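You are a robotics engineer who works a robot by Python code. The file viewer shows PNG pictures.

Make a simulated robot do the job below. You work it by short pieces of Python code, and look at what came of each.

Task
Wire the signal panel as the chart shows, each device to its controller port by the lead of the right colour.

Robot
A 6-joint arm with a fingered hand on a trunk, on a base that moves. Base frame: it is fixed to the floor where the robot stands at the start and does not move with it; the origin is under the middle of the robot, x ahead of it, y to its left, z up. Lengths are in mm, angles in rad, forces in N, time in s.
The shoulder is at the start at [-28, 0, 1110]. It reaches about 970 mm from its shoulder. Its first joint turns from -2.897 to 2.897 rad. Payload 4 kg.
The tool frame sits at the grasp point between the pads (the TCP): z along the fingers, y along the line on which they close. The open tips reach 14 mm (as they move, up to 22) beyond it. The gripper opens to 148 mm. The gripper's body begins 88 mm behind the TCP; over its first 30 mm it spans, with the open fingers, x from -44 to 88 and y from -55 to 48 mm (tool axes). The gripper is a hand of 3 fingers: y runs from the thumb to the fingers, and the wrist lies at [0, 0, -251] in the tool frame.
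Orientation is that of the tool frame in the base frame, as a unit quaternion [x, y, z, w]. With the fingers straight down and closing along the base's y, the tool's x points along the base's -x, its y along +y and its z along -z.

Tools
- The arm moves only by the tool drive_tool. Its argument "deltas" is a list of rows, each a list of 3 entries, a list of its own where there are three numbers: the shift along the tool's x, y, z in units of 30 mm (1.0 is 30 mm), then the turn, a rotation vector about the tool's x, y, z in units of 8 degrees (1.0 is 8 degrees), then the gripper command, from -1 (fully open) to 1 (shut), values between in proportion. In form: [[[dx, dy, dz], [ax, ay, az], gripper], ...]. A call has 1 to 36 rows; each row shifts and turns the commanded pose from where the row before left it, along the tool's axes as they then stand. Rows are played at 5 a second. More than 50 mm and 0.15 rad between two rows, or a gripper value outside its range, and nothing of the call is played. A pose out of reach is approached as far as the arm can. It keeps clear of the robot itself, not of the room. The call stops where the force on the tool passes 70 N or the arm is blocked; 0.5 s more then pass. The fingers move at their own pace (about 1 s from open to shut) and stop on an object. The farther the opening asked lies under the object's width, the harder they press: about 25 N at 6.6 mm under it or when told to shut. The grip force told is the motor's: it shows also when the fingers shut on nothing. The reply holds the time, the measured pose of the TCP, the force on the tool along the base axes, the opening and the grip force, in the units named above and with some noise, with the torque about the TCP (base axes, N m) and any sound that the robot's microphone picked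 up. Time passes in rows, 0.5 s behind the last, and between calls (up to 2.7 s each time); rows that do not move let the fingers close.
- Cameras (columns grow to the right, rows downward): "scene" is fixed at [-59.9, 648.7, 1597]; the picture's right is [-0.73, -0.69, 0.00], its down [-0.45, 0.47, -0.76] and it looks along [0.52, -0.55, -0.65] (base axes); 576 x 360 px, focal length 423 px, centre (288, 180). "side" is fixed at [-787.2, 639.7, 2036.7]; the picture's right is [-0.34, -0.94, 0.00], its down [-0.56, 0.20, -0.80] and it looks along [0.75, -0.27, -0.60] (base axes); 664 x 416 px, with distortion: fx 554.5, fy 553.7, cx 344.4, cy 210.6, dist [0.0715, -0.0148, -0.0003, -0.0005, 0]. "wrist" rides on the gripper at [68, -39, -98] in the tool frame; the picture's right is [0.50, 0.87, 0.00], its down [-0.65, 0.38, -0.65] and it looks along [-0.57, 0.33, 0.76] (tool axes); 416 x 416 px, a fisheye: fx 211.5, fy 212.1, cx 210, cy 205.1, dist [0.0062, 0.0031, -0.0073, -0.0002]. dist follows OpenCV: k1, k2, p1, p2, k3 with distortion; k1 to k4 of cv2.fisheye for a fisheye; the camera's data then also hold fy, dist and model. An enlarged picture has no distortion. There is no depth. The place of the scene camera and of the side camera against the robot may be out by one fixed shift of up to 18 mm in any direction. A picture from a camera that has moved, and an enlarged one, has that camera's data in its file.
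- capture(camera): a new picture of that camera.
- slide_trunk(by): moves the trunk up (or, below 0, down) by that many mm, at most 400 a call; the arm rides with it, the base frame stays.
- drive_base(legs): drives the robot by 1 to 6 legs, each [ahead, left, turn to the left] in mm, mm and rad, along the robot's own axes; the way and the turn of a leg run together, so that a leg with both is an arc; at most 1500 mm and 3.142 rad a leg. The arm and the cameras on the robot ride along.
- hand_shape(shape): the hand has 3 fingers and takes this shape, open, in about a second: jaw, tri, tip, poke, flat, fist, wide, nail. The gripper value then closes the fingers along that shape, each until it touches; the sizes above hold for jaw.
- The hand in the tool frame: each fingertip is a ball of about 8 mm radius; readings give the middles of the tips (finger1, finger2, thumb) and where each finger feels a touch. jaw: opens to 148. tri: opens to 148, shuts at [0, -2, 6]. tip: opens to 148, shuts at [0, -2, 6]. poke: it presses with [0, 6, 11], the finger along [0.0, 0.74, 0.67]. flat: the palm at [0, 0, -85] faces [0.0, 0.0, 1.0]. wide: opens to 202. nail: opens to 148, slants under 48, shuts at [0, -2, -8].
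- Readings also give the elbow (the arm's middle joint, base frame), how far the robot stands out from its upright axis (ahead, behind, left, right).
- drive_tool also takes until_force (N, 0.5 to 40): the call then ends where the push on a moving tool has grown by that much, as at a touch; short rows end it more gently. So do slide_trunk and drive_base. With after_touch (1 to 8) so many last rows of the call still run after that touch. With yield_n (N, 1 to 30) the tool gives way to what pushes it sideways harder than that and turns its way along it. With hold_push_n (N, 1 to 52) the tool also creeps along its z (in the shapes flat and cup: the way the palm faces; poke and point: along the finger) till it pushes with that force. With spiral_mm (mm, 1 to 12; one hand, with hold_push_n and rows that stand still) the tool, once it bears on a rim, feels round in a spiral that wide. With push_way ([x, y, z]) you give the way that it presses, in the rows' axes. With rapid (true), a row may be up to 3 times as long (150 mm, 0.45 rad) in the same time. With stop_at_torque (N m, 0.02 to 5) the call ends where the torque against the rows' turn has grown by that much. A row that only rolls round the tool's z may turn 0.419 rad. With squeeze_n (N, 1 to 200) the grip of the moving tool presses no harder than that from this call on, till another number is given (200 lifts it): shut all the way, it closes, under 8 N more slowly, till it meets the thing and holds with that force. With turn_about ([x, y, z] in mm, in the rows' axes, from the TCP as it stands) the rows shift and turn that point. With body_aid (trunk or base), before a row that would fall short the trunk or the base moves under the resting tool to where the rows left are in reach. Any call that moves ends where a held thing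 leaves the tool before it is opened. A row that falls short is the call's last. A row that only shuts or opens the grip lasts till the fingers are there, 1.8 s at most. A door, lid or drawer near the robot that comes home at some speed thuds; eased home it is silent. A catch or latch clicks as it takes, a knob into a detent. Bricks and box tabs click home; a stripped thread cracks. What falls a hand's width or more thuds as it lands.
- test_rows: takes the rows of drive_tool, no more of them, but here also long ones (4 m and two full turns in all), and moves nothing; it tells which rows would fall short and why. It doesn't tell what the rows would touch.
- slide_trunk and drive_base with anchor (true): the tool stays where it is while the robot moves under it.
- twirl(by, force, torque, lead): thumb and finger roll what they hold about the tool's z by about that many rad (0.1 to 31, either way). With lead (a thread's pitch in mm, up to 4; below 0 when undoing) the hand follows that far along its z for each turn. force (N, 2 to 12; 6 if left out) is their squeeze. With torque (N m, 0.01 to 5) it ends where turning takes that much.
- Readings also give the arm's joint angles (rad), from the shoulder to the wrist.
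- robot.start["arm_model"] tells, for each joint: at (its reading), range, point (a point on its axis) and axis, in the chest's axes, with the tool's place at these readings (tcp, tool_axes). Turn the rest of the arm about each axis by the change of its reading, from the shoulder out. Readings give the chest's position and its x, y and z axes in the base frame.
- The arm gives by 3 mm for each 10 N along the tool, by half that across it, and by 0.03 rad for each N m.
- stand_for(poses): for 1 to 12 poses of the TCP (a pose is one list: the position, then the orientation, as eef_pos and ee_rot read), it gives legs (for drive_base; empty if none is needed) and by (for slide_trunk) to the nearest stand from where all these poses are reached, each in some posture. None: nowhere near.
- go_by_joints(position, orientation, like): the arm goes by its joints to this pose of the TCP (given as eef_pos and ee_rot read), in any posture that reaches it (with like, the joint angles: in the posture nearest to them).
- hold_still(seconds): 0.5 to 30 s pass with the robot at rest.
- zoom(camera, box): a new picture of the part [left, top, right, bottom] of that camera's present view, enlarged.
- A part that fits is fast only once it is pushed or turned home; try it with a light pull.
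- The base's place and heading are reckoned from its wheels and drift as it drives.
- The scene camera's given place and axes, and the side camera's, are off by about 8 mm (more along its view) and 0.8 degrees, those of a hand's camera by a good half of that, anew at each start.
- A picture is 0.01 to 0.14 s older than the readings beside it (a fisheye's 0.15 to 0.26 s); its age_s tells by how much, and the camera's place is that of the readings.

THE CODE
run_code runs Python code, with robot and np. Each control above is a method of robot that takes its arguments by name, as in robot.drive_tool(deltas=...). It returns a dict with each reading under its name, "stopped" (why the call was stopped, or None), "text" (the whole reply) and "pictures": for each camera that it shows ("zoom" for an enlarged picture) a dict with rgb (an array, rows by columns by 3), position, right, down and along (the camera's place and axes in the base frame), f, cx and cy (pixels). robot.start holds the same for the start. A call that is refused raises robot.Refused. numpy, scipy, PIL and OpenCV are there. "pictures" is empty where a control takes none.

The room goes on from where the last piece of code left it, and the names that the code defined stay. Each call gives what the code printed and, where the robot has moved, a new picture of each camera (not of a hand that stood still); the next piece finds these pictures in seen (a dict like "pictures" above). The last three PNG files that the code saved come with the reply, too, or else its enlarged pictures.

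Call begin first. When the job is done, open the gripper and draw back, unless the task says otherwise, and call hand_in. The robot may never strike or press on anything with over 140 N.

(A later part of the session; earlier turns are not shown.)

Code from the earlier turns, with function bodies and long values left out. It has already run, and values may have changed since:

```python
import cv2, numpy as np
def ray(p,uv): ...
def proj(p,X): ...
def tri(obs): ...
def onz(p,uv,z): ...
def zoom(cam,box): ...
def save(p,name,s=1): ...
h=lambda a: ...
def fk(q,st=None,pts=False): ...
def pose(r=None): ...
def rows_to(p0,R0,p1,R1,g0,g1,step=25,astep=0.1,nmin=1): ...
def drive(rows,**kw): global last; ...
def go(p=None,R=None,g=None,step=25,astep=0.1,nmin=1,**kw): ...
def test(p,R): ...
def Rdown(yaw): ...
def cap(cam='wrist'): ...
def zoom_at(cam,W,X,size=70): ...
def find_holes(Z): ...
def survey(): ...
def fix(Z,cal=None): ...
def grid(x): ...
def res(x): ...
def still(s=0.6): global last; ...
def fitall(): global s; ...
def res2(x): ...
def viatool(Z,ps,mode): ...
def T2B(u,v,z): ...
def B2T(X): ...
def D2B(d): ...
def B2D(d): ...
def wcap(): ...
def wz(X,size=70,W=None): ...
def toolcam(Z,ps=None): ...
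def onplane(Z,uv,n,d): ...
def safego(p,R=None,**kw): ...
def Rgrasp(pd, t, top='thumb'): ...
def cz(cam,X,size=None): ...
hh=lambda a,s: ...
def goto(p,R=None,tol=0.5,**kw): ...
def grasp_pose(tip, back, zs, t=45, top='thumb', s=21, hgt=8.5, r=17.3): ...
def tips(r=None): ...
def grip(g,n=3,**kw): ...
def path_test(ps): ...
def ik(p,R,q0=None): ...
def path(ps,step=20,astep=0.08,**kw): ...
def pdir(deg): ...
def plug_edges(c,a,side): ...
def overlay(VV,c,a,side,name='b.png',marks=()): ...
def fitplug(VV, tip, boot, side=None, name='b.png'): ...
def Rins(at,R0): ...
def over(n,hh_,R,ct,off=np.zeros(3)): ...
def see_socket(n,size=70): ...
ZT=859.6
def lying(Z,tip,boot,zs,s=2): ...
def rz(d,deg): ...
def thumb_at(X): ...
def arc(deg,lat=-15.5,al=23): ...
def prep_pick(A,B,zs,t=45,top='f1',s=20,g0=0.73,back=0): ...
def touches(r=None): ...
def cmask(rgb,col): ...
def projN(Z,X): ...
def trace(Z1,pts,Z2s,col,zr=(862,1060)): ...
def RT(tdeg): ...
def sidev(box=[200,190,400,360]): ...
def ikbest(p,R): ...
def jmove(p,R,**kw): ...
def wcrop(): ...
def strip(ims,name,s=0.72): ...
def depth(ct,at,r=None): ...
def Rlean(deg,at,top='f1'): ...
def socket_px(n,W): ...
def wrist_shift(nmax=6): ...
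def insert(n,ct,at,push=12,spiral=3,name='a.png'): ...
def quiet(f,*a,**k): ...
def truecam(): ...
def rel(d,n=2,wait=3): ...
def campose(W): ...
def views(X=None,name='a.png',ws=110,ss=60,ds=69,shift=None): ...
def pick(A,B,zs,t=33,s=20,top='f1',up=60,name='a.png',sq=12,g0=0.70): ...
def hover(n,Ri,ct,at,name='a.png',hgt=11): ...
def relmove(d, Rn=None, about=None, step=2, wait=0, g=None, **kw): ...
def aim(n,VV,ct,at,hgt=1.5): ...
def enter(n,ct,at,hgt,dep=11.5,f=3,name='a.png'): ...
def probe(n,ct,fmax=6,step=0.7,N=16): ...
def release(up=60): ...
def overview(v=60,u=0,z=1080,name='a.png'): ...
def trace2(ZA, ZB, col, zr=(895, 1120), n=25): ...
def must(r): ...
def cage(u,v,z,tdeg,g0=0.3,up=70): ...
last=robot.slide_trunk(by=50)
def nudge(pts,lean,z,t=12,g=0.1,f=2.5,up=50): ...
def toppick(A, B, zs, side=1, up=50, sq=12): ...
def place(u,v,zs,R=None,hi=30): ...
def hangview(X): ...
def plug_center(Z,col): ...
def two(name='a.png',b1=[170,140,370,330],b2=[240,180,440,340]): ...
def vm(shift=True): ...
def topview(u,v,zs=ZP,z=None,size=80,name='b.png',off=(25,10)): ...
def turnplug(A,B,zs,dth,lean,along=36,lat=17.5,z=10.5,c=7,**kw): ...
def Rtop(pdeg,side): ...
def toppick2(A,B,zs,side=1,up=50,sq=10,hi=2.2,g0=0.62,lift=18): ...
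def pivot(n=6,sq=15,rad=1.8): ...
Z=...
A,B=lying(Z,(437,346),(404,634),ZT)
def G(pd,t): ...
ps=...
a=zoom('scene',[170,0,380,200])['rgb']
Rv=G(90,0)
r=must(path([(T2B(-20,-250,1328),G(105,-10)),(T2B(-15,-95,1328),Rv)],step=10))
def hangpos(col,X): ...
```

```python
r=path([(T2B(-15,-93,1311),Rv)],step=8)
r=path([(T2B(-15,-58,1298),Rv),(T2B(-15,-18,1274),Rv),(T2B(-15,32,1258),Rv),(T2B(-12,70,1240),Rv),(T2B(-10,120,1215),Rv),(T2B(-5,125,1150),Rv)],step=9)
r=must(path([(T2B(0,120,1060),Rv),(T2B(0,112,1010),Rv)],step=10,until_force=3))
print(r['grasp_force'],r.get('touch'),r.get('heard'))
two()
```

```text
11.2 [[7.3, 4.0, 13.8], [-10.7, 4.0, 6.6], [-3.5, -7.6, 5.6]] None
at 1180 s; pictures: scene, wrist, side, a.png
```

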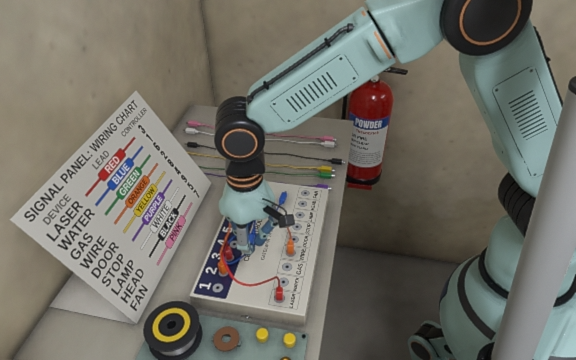

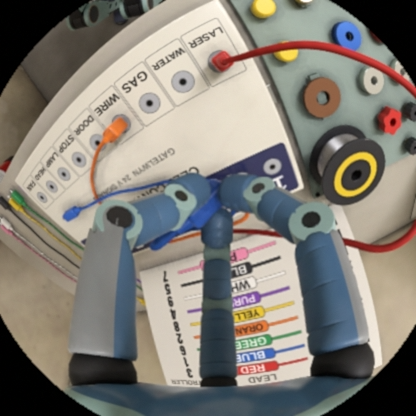

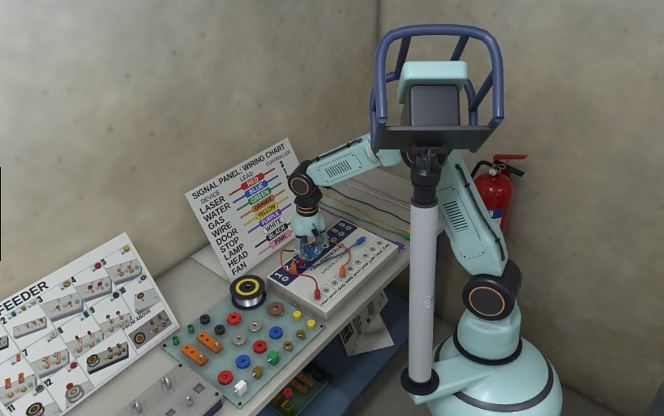

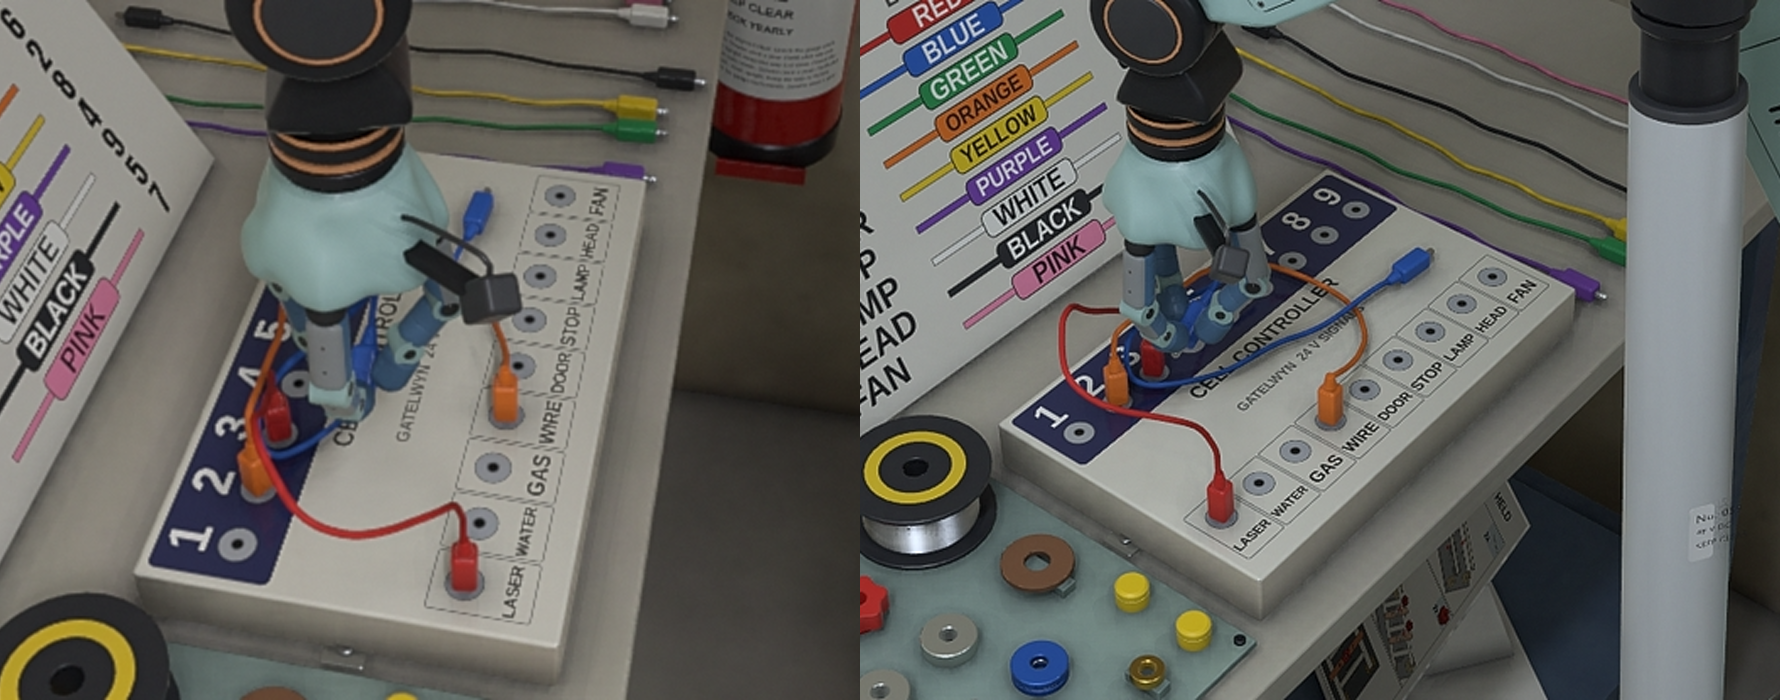

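```python
pivot(7,15)
VV=vm()
```

```text
1.0 w 9.6 F 10.1 tips [[4.0, 1.6, 2.3], [-11.7, 9.0, 5.8], [-0.2, -13.4, 5.4]] touch [[-0.3, 3.3, 9.5], [-8.4, 3.9, 5.0], [-1.9, -8.4, 5.9]] wf [-0.15, -0.06, 0.11]
1.0 w 9.3 F 11.0 tips [[3.9, 2.5, 0.6], [-11.7, 8.8, 6.1], [0.0, -12.2, 6.2]] touch [[-1.0, 1.6, 9.5], [-9.5, 5.4, 6.1], [-1.6, -7.5, 6.3]] wf [-0.06, 0.09, -0.07]
1.0 w 8.9 F 10.1 tips [[3.7, 2.1, 1.5], [-12.2, 8.5, 6.8], [0.0, -11.7, 5.8]] touch [[-1.5, 2.7, 9.0], [-9.0, 3.7, 6.1], [-1.5, -8.4, 6.4]] wf [-0.08, 0.33, -0.14]
1.0 w 8.9 F 11.0 tips [[2.8, 0.6, 1.2], [-12.1, 8.4, 6.5], [-0.1, -11.9, 6.3]] touch [[-2.1, 3.6, 8.6], [-8.8, 4.0, 6.4], [-2.2, -8.0, 6.6]] wf [-0.29, 0.09, 0.0]
1.0 w 8.4 F 10.8 tips [[1.4, 0.7, 0.8], [-10.9, 8.5, 6.1], [0.0, -12.8, 4.7]] touch [[-2.9, 2.5, 8.4], [-8.6, 3.8, 6.5], [-1.6, -8.3, 5.7]] wf [0.19, 0.06, -0.13]
wrist shift [-0.22  0.3   0.76] ['WATER', 'GAS', '1', 'DOOR', 'STOP', 'LAMP'] res 0.25
marks [[[320, 189], [126, 507]], [[915, 442], [933, 21]], [[1496, 403], [1582, 133]]]
at 1192 s; pictures: scene, wrist, side, b.png, a.png
```

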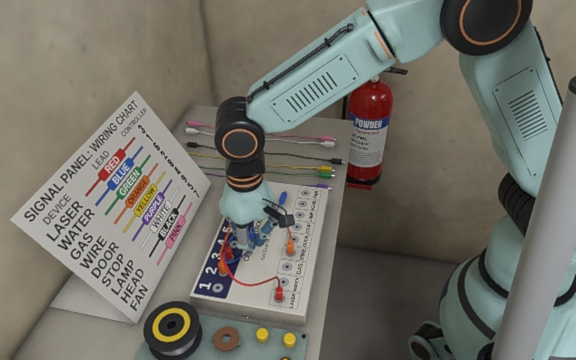

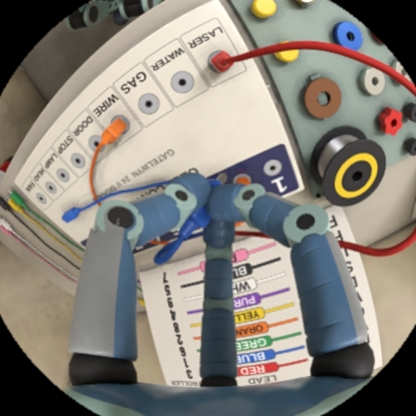

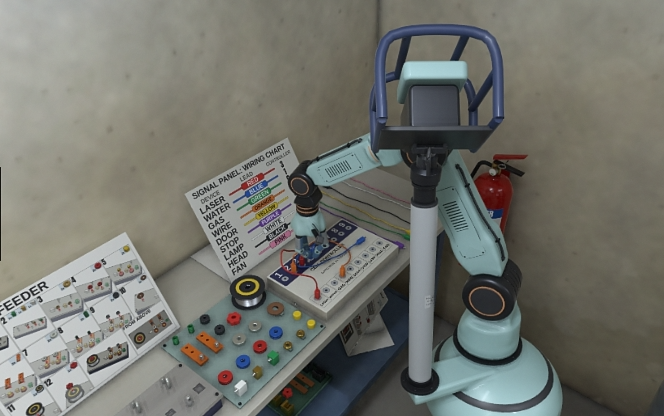

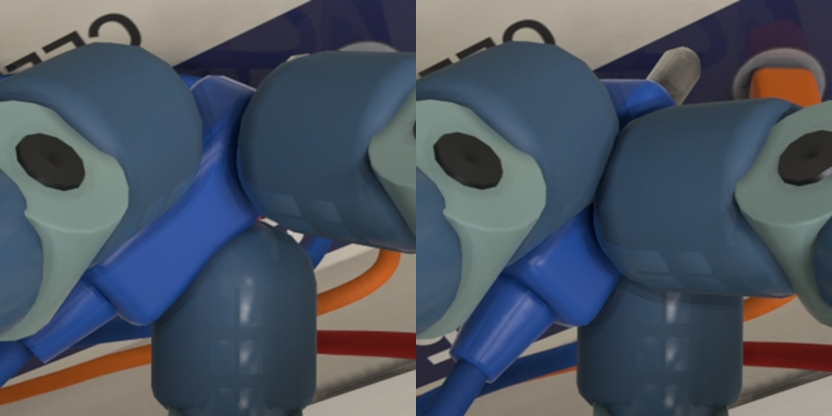

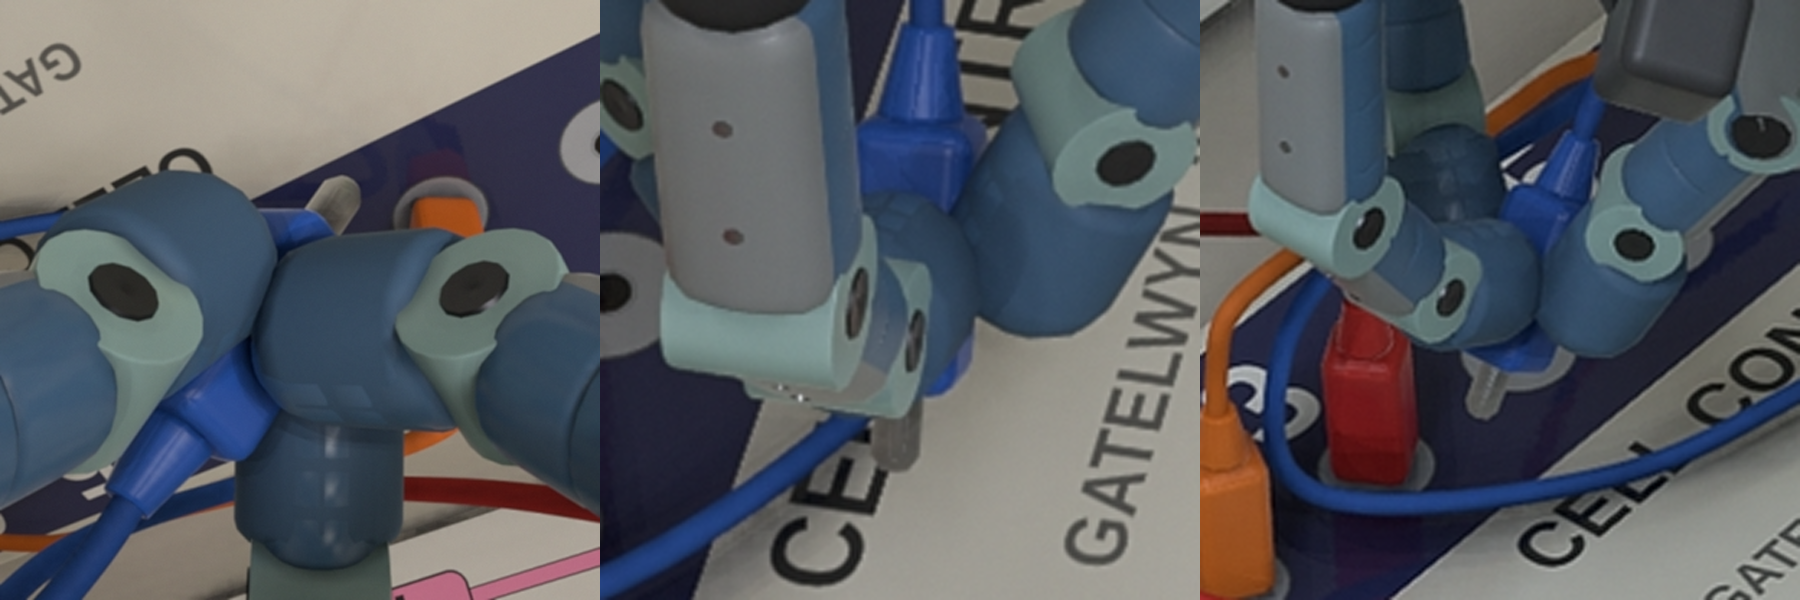

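```python
ct,at=fitplug(VV,[(342,194),(896,450),(1482,403)],[(131,503),(931,29),(1582,139)],name=None)
depth(ct,at)
quiet(grip,1.0,2,squeeze_n=13)
dg=102; Ri=Rlean(dg,at); R1=G(dg,0)
ps=[(T2B(0,112,1090),Rv),(over('1',160,R1,ct,D2B([35,-15,0])),R1),(over('1',55,Ri,ct,D2B([25,-2,0])),Ri)]
print(path_test(ps+[(over('1',-10,Ri,ct),Ri)]))
r=must(path(ps,step=12,until_force=3))
print(r['grasp_force'],r.get('touch'))
two()
```

```text
tip(tool) [ 5.57  3.31 27.83] axis(tool) [0.52 0.28 0.81] alpha 36.4 | tip(table) [ -2.27 119.23 980.97] axis [-0.02  0.59 -0.81] res 0.33
contacts (along from front face, above axis): [(12.8, 5.3), (16.9, 3.0), (17.4, 3.4)]
every row is in reach
fingertips at the last pose, as now bent (base frame): [[366.0, 416.0, 916.0], [383.0, 419.0, 917.0], [365.0, 401.0, 917.0]]
6.0 [None, [-8.5, 3.5, 6.3], [-3.2, -9.0, 6.0]]
at 1205 s; pictures: scene, wrist, side, a.png
```

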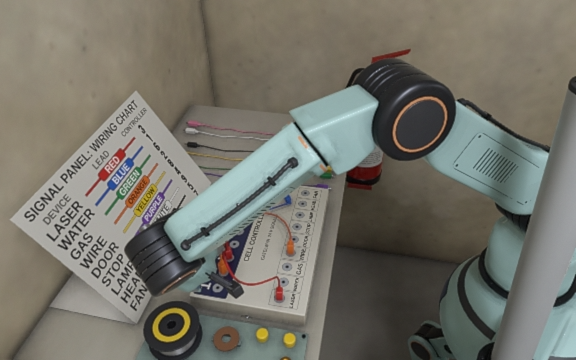

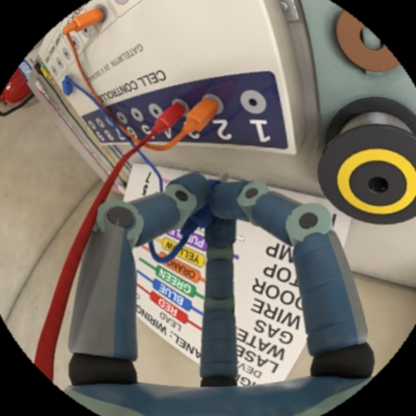

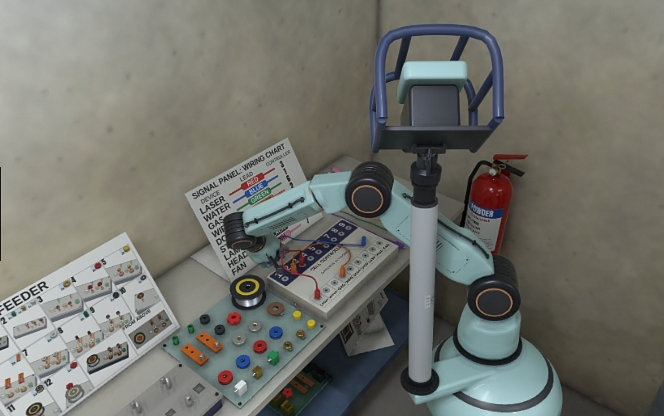

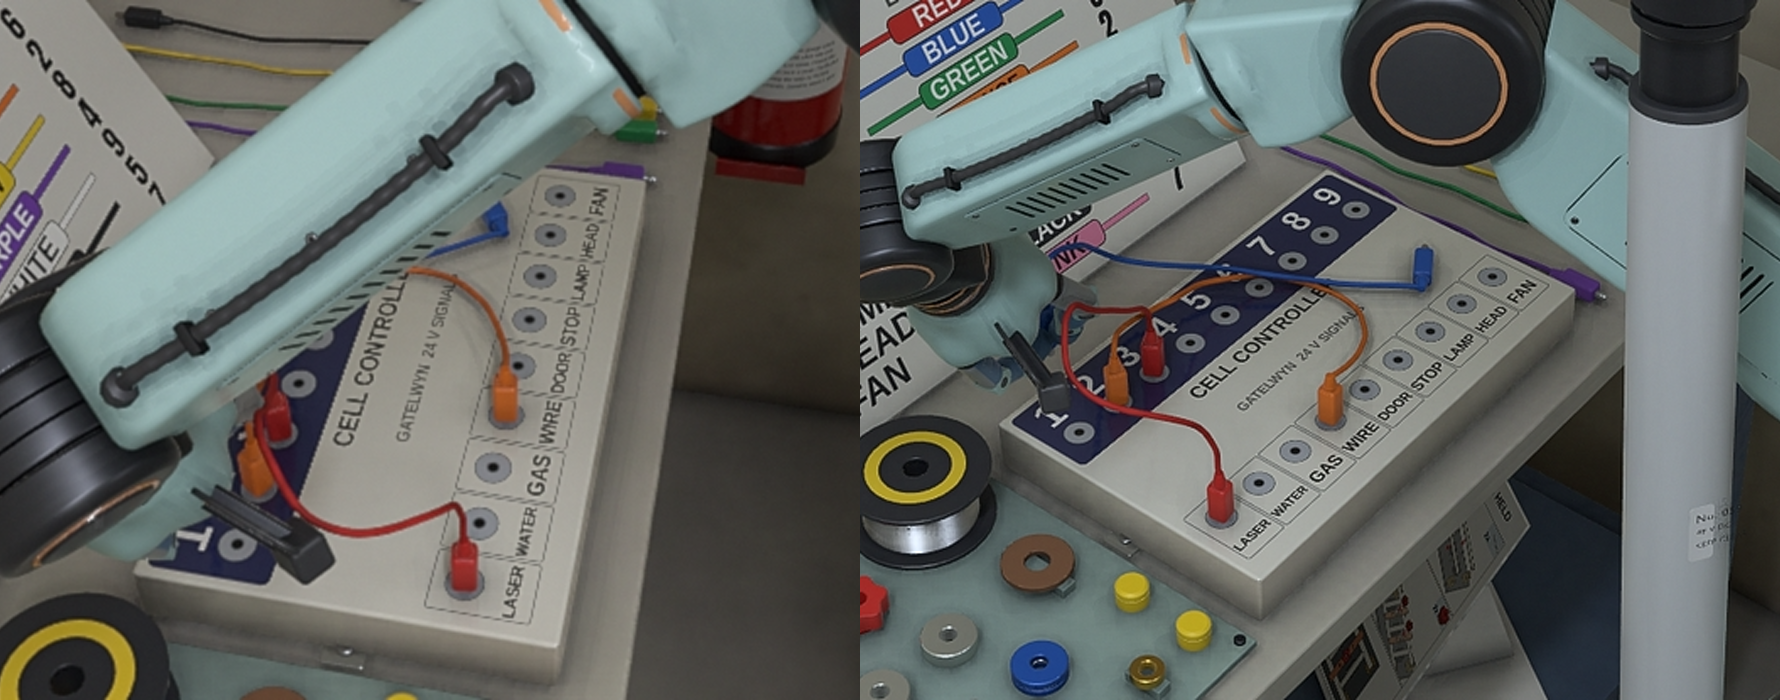

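```python
a=wcrop(); print(last['fingertips'])
r=grip(1.0,5,squeeze_n=15)
b=wcrop(); strip([a,b],'b.png',1.0)
VV=vm()
```

```text
[[3.9, 1.2, 1.0], [-12.3, 9.6, 6.0], [0.0, -12.8, 4.7]]
1.0 w 8.9 F 10.3 tips [[1.7, 2.7, 1.0], [-10.4, 11.2, 5.9], [0.5, -12.2, 5.4]] touch [[-2.2, 2.7, 9.3], [-8.1, 6.1, 6.5], [-2.6, -7.0, 6.2]] wf [0.05, 0.07, -0.06]
wrist shift [1.17 1.38 0.62] ['1', '4', '5', '6'] res 0.11
marks [[[341, 194], [131, 502]], [[928, 367], [867, 90]], [[1524, 363], [1505, 149]]]
at 1207 s; pictures: scene, wrist, side, b.png, a.png
```

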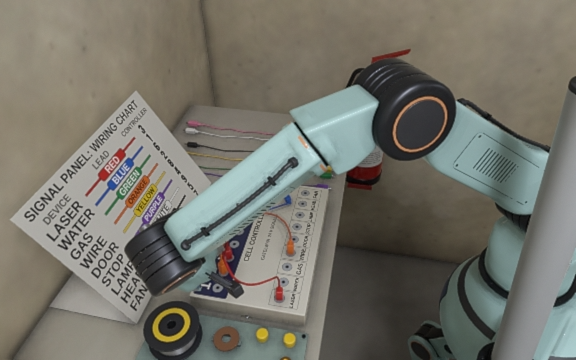

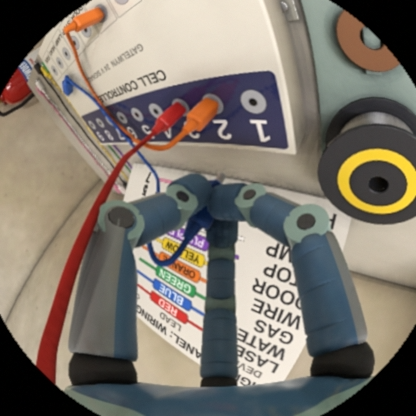

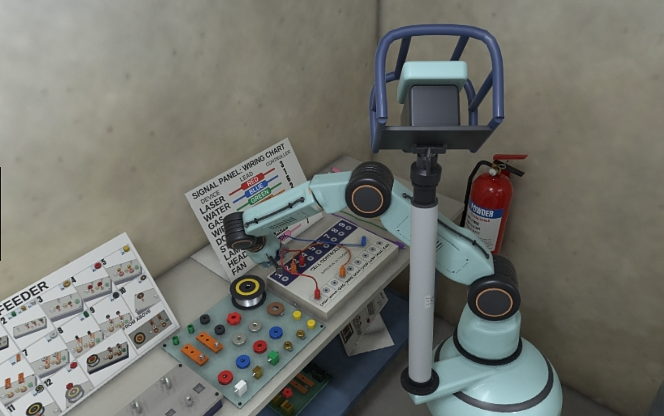

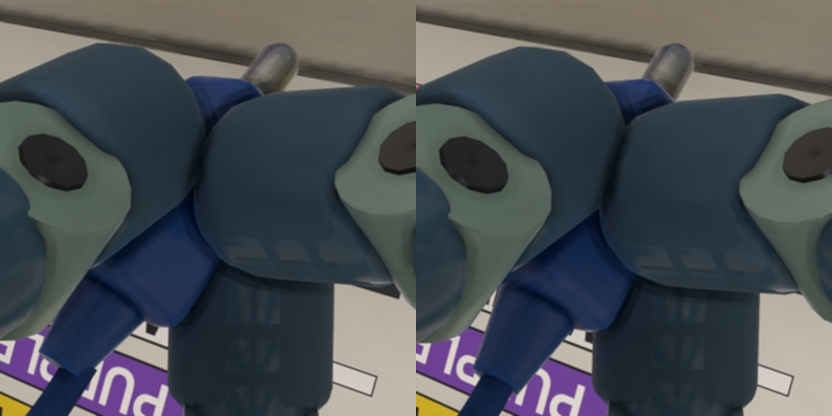

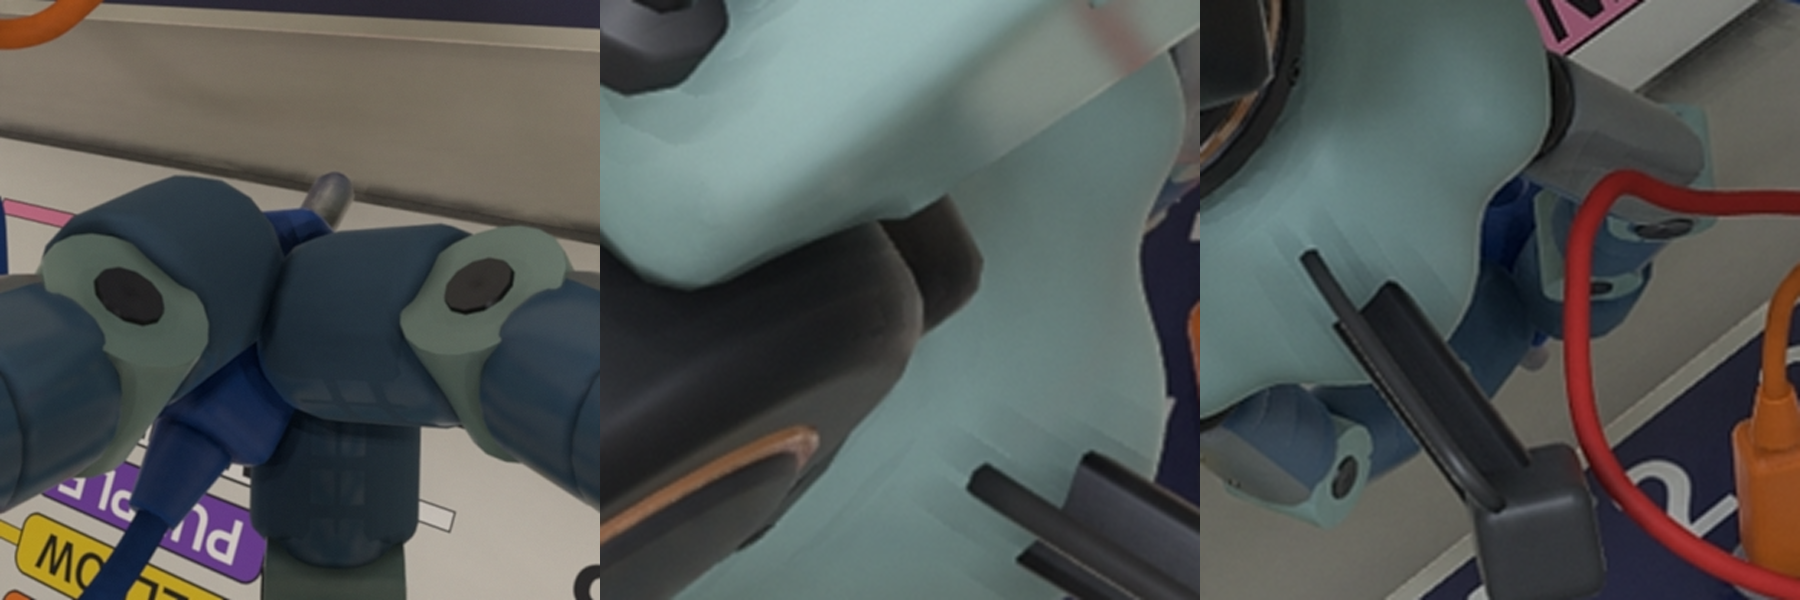

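```python
ct,at=fitplug(VV,[(332,190),(1535,355)],[(156,512)],name=None)
depth(ct,at)
Ri=Rlean(102,at)
r=must(path([(over('1',25,Ri,ct),Ri)],step=5,until_force=3))
VV=hover('1',Ri,ct,at)
```

```text
tip(tool) [ 3.5   3.21 31.55] axis(tool) [0.56 0.18 0.81] alpha 36.2 | tip(table) [ 88.44 146.54 955.63] axis [-0.1  -0.03 -0.99] res 0.72
contacts (along from front face, above axis): [(13.8, 8.7), (18.7, 8.0), (18.3, 5.5)]
wrist shift [ 0.64  0.75 -1.28] ['4', '5'] res 0.09
grip 14.8 [[-3.0, 3.5, 9.0], [-7.8, 5.9, 6.1], [-1.6, -7.0, 5.9]] tip-socket [-0.67  0.03 13.06] axis [ 0. -0. -1.]
marks [[[328, 200], [169, 493]], [[899, 344], [849, 88]], [[1517, 350], [1500, 143]]]
at 1210 s; pictures: scene, wrist, side, a.png
```

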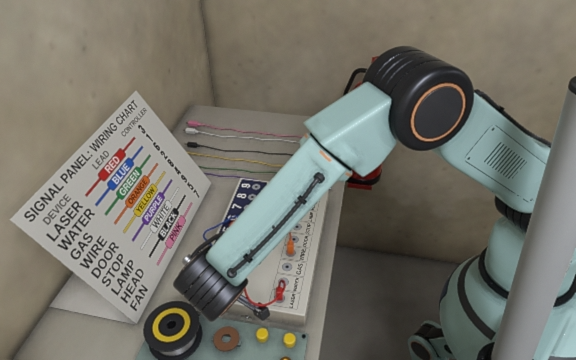

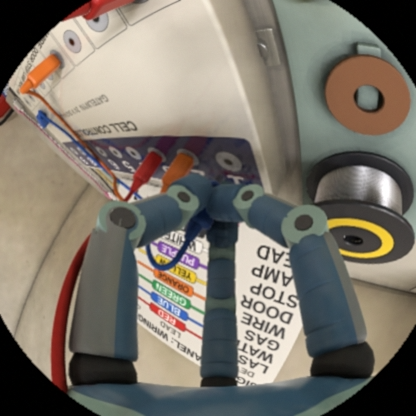

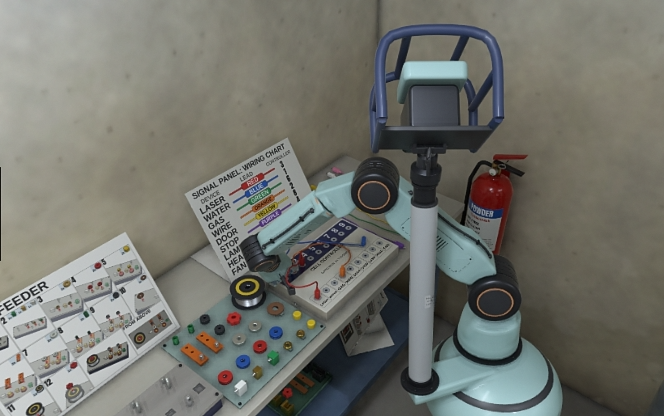

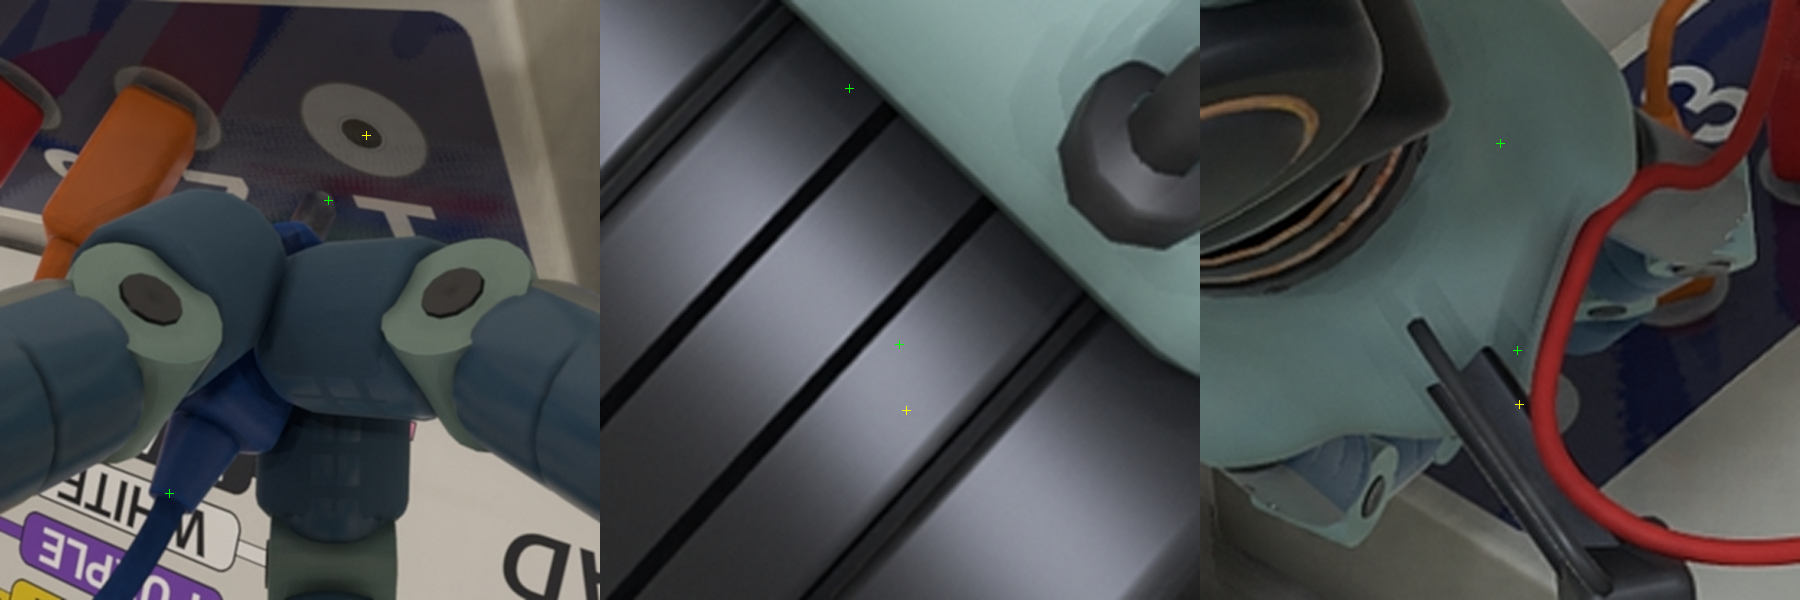

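```python
r=must(path([(over('1',45,Ri,ct,D2B([15,0,0])),Ri),(T2B(80,150,985),G(95,0))],step=6,until_force=3)); still(0.5)
print(last['grasp_force'],last['fingertips'],last.get('touch'))
VV=vm()
```

```text
15.0 [[0.9, 0.5, 1.1], [-10.4, 11.2, 5.9], [-0.5, -11.5, 6.0]] [[-4.3, 2.8, 8.5], [-7.2, 5.9, 6.9], [-2.8, -6.6, 6.0]]
wrist shift [-0.23  0.17 -0.06] ['1', '4', '5', '6', '7', '8'] res 0.86
marks [[[331, 189], [156, 512]], [[908, 458], [875, 36]], [[1487, 412], [1548, 138]]]
at 1215 s; pictures: scene, wrist, side, a.png
```

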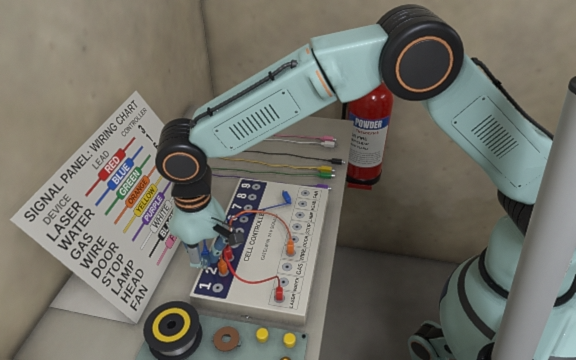

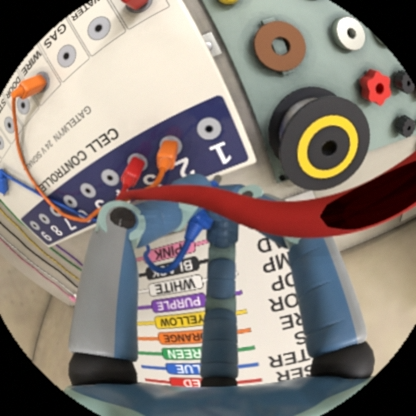

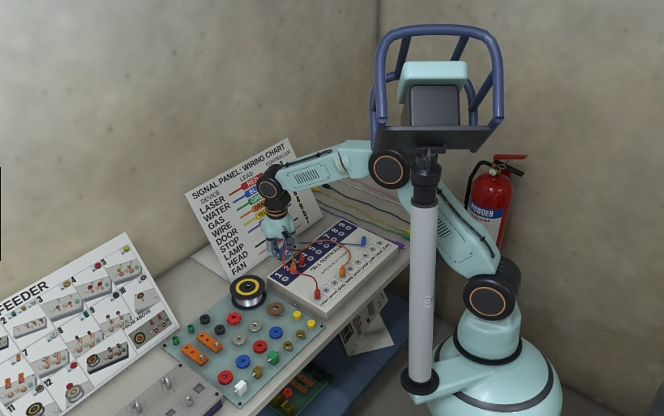

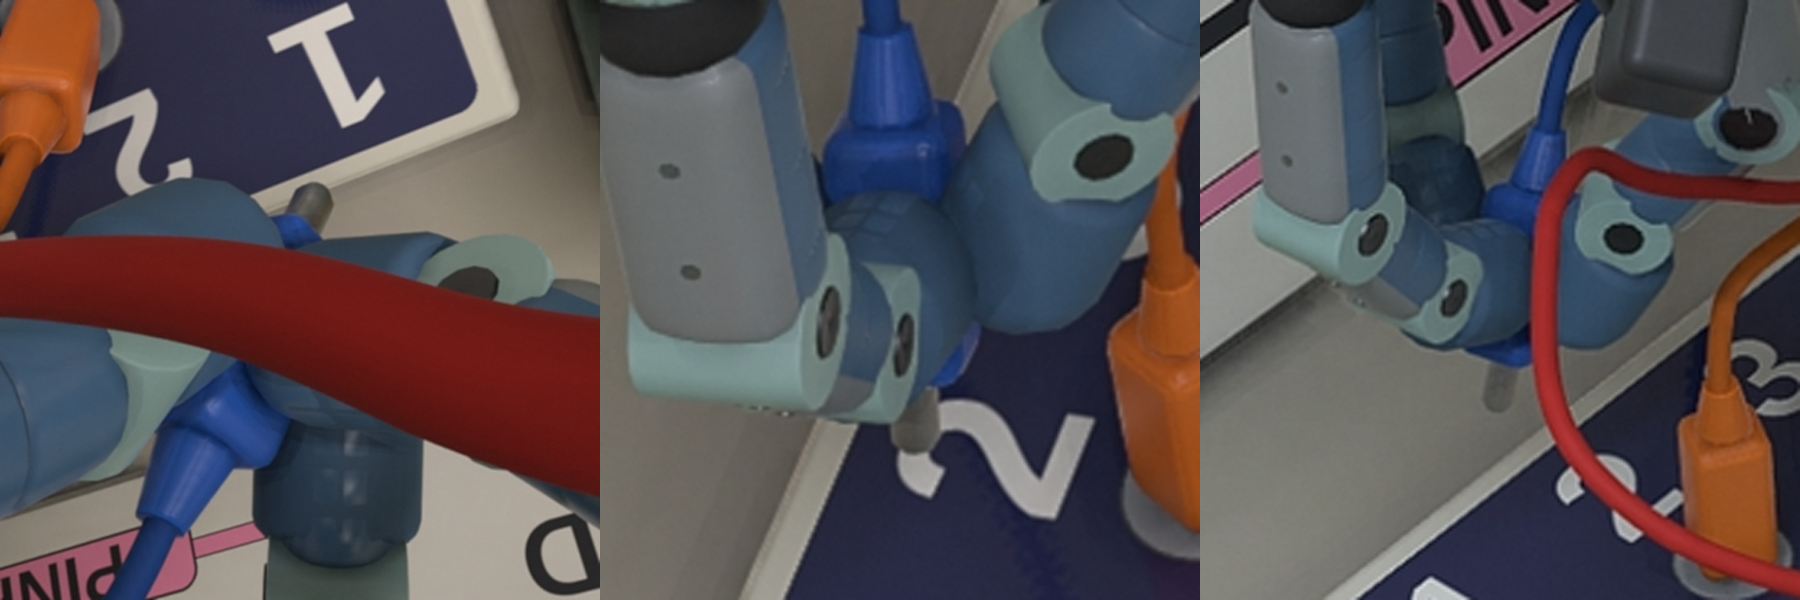

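```python
ct,at=fitplug(VV,[(314,201),(914,432),(1497,399)],[(161,521),(884,36),(1548,136)],name=None)
depth(ct,at)
Ri=Rlean(102,at)
r=must(path([(over('1',45,Ri,ct,D2B([15,0,0])),Ri),(over('1',25,Ri,ct),Ri)],step=6,until_force=3))
VV=hover('1',Ri,ct,at)
```

```text
tip(tool) [ 1.25  1.92 30.82] axis(tool) [0.43 0.17 0.89] alpha 27.7 | tip(table) [ 79.03 151.86 953.43] axis [-0.1   0.45 -0.89] res 0.49
contacts (along from front face, above axis): [(14.5, 6.5), (16.6, 6.5), (17.7, 4.3)]
wrist shift [-0.86  0.67 -0.06] ['1', '4', '5'] res 0.15
grip 15.4 [None, [-6.0, 6.7, 10.1], [-0.8, -5.0, 7.3]] tip-socket [-2.69  0.34 13.53] axis [-0.  0. -1.]
marks [[[312, 211], [175, 501]], [[909, 346], [858, 89]], [[1522, 354], [1504, 146]]]
at 1220 s; pictures: scene, wrist, side, a.png
```

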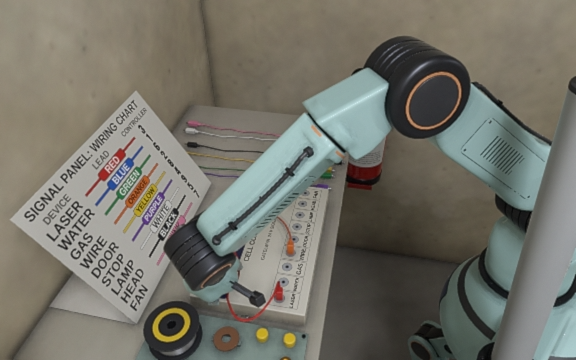

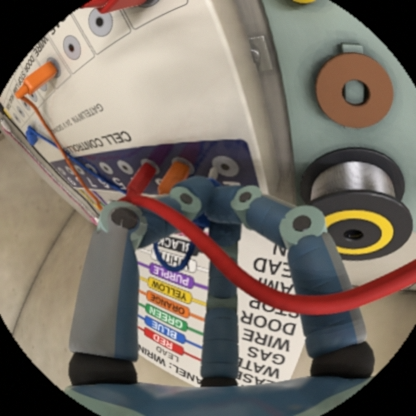

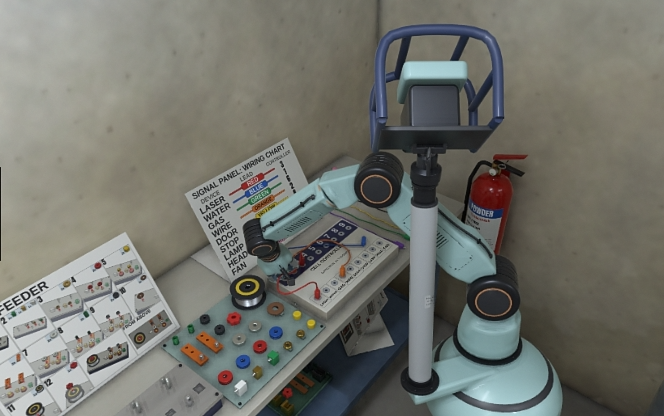

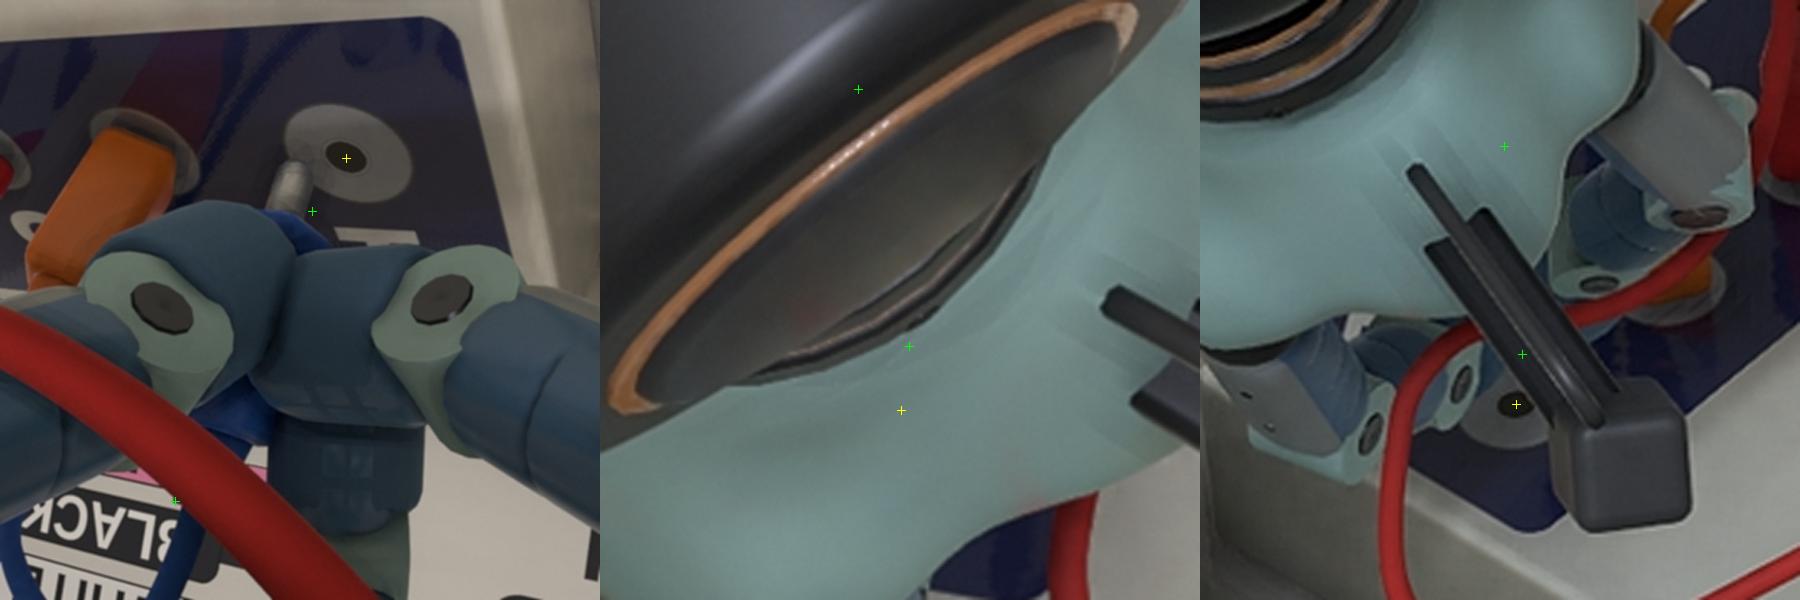

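```python
r=grip(1.0,2,squeeze_n=8)
sh=wrist_shift(); VV=views(None,None,shift=sh,ws=120); save(np.hstack([Z['rgb'] for Z in VV]),'a.png'); save(wcrop(),'b.png',2)
```

```text
1.0 w 5.7 F 8.8 tips [[1.0, 1.4, 0.7], [-6.0, 10.8, 5.3], [0.1, -8.9, 4.8]] touch [None, [-5.6, 6.5, 10.1], [-1.8, -5.6, 7.8]] wf [-0.45, 0.37, -0.33]
wrist shift [-0.84  0.68 -0.04] ['1', '4', '5'] res 0.14
at 1221 s; pictures: scene, wrist, side, a.png, b.png
```

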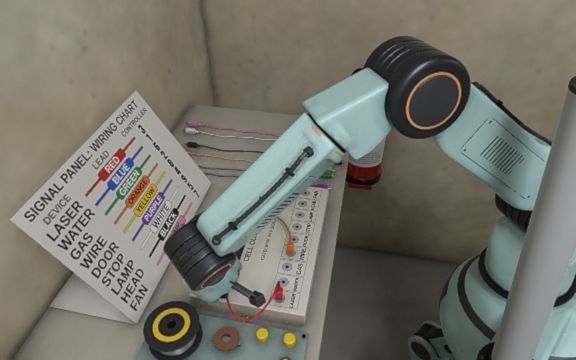

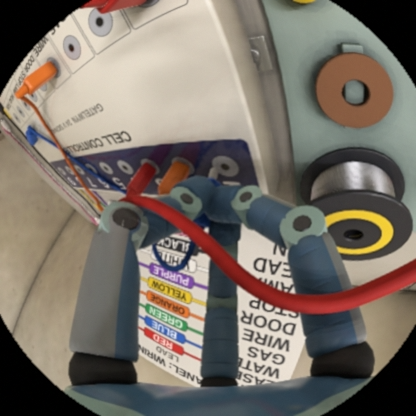

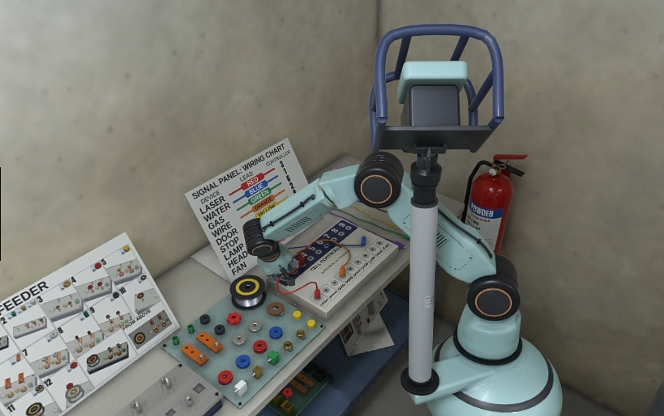

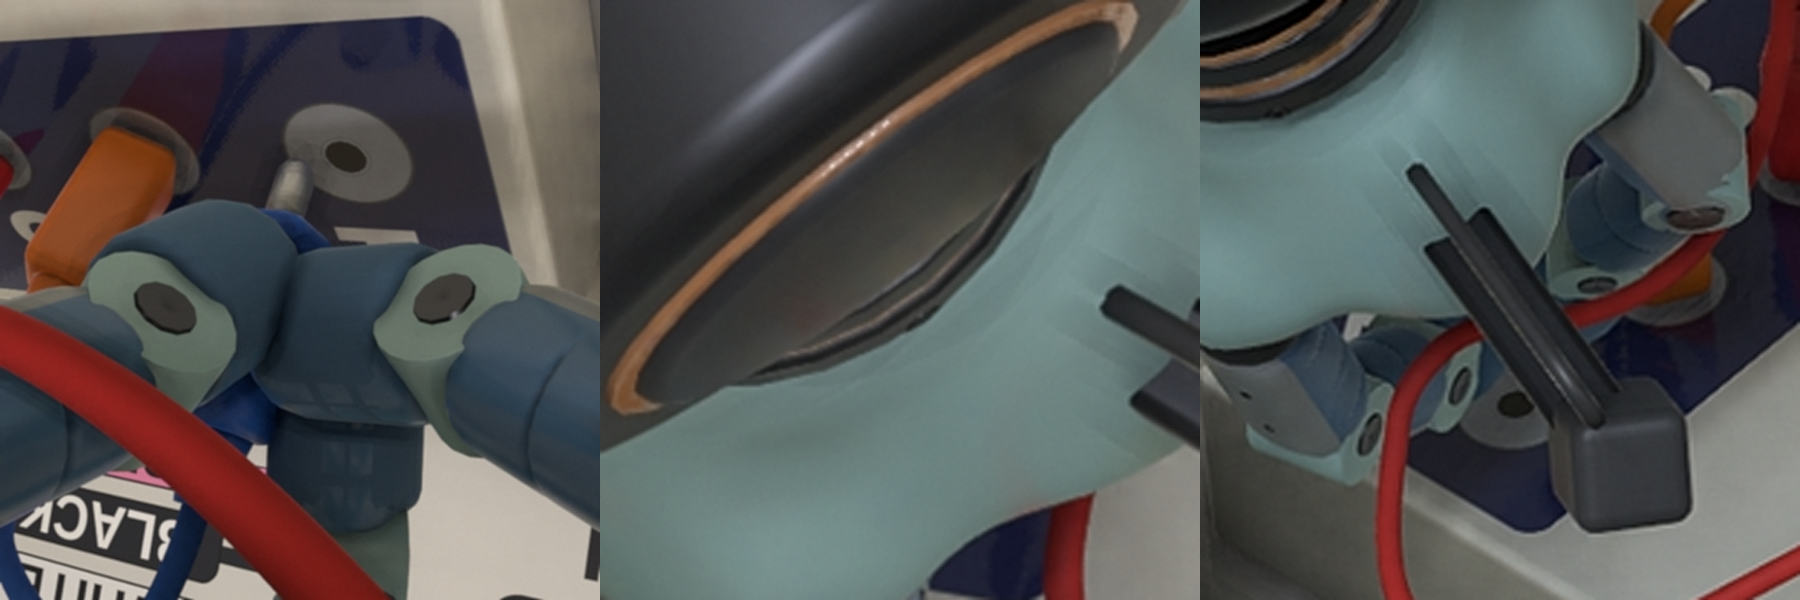

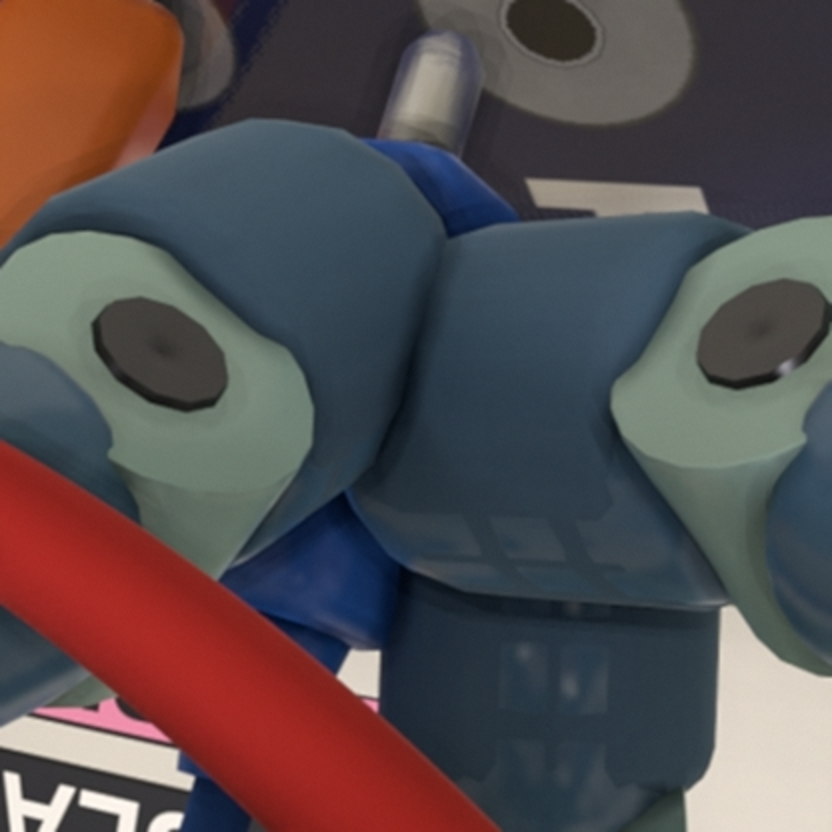

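```python
ps=[(T2B(80,150,985),G(97,-5)),(T2B(75,118,1075),G(92,0)),(T2B(0,105,1075),G(90,0)),(T2B(0,95,975),G(90,12))]
r=path(ps,step=16,astep=0.12,squeeze_n=7); print(r['grasp_force'],r['fingertips'],r.get('touch'),r.get('heard'))
two()
```

```text
3.0 [[5.5, 3.0, 3.8], [-9.1, 9.2, 6.4], [-0.2, -8.2, 6.1]] [None, [-10.2, 4.6, 14.7], [-4.1, -5.6, 8.8]] None
at 1226 s; pictures: scene, wrist, side, a.png
```

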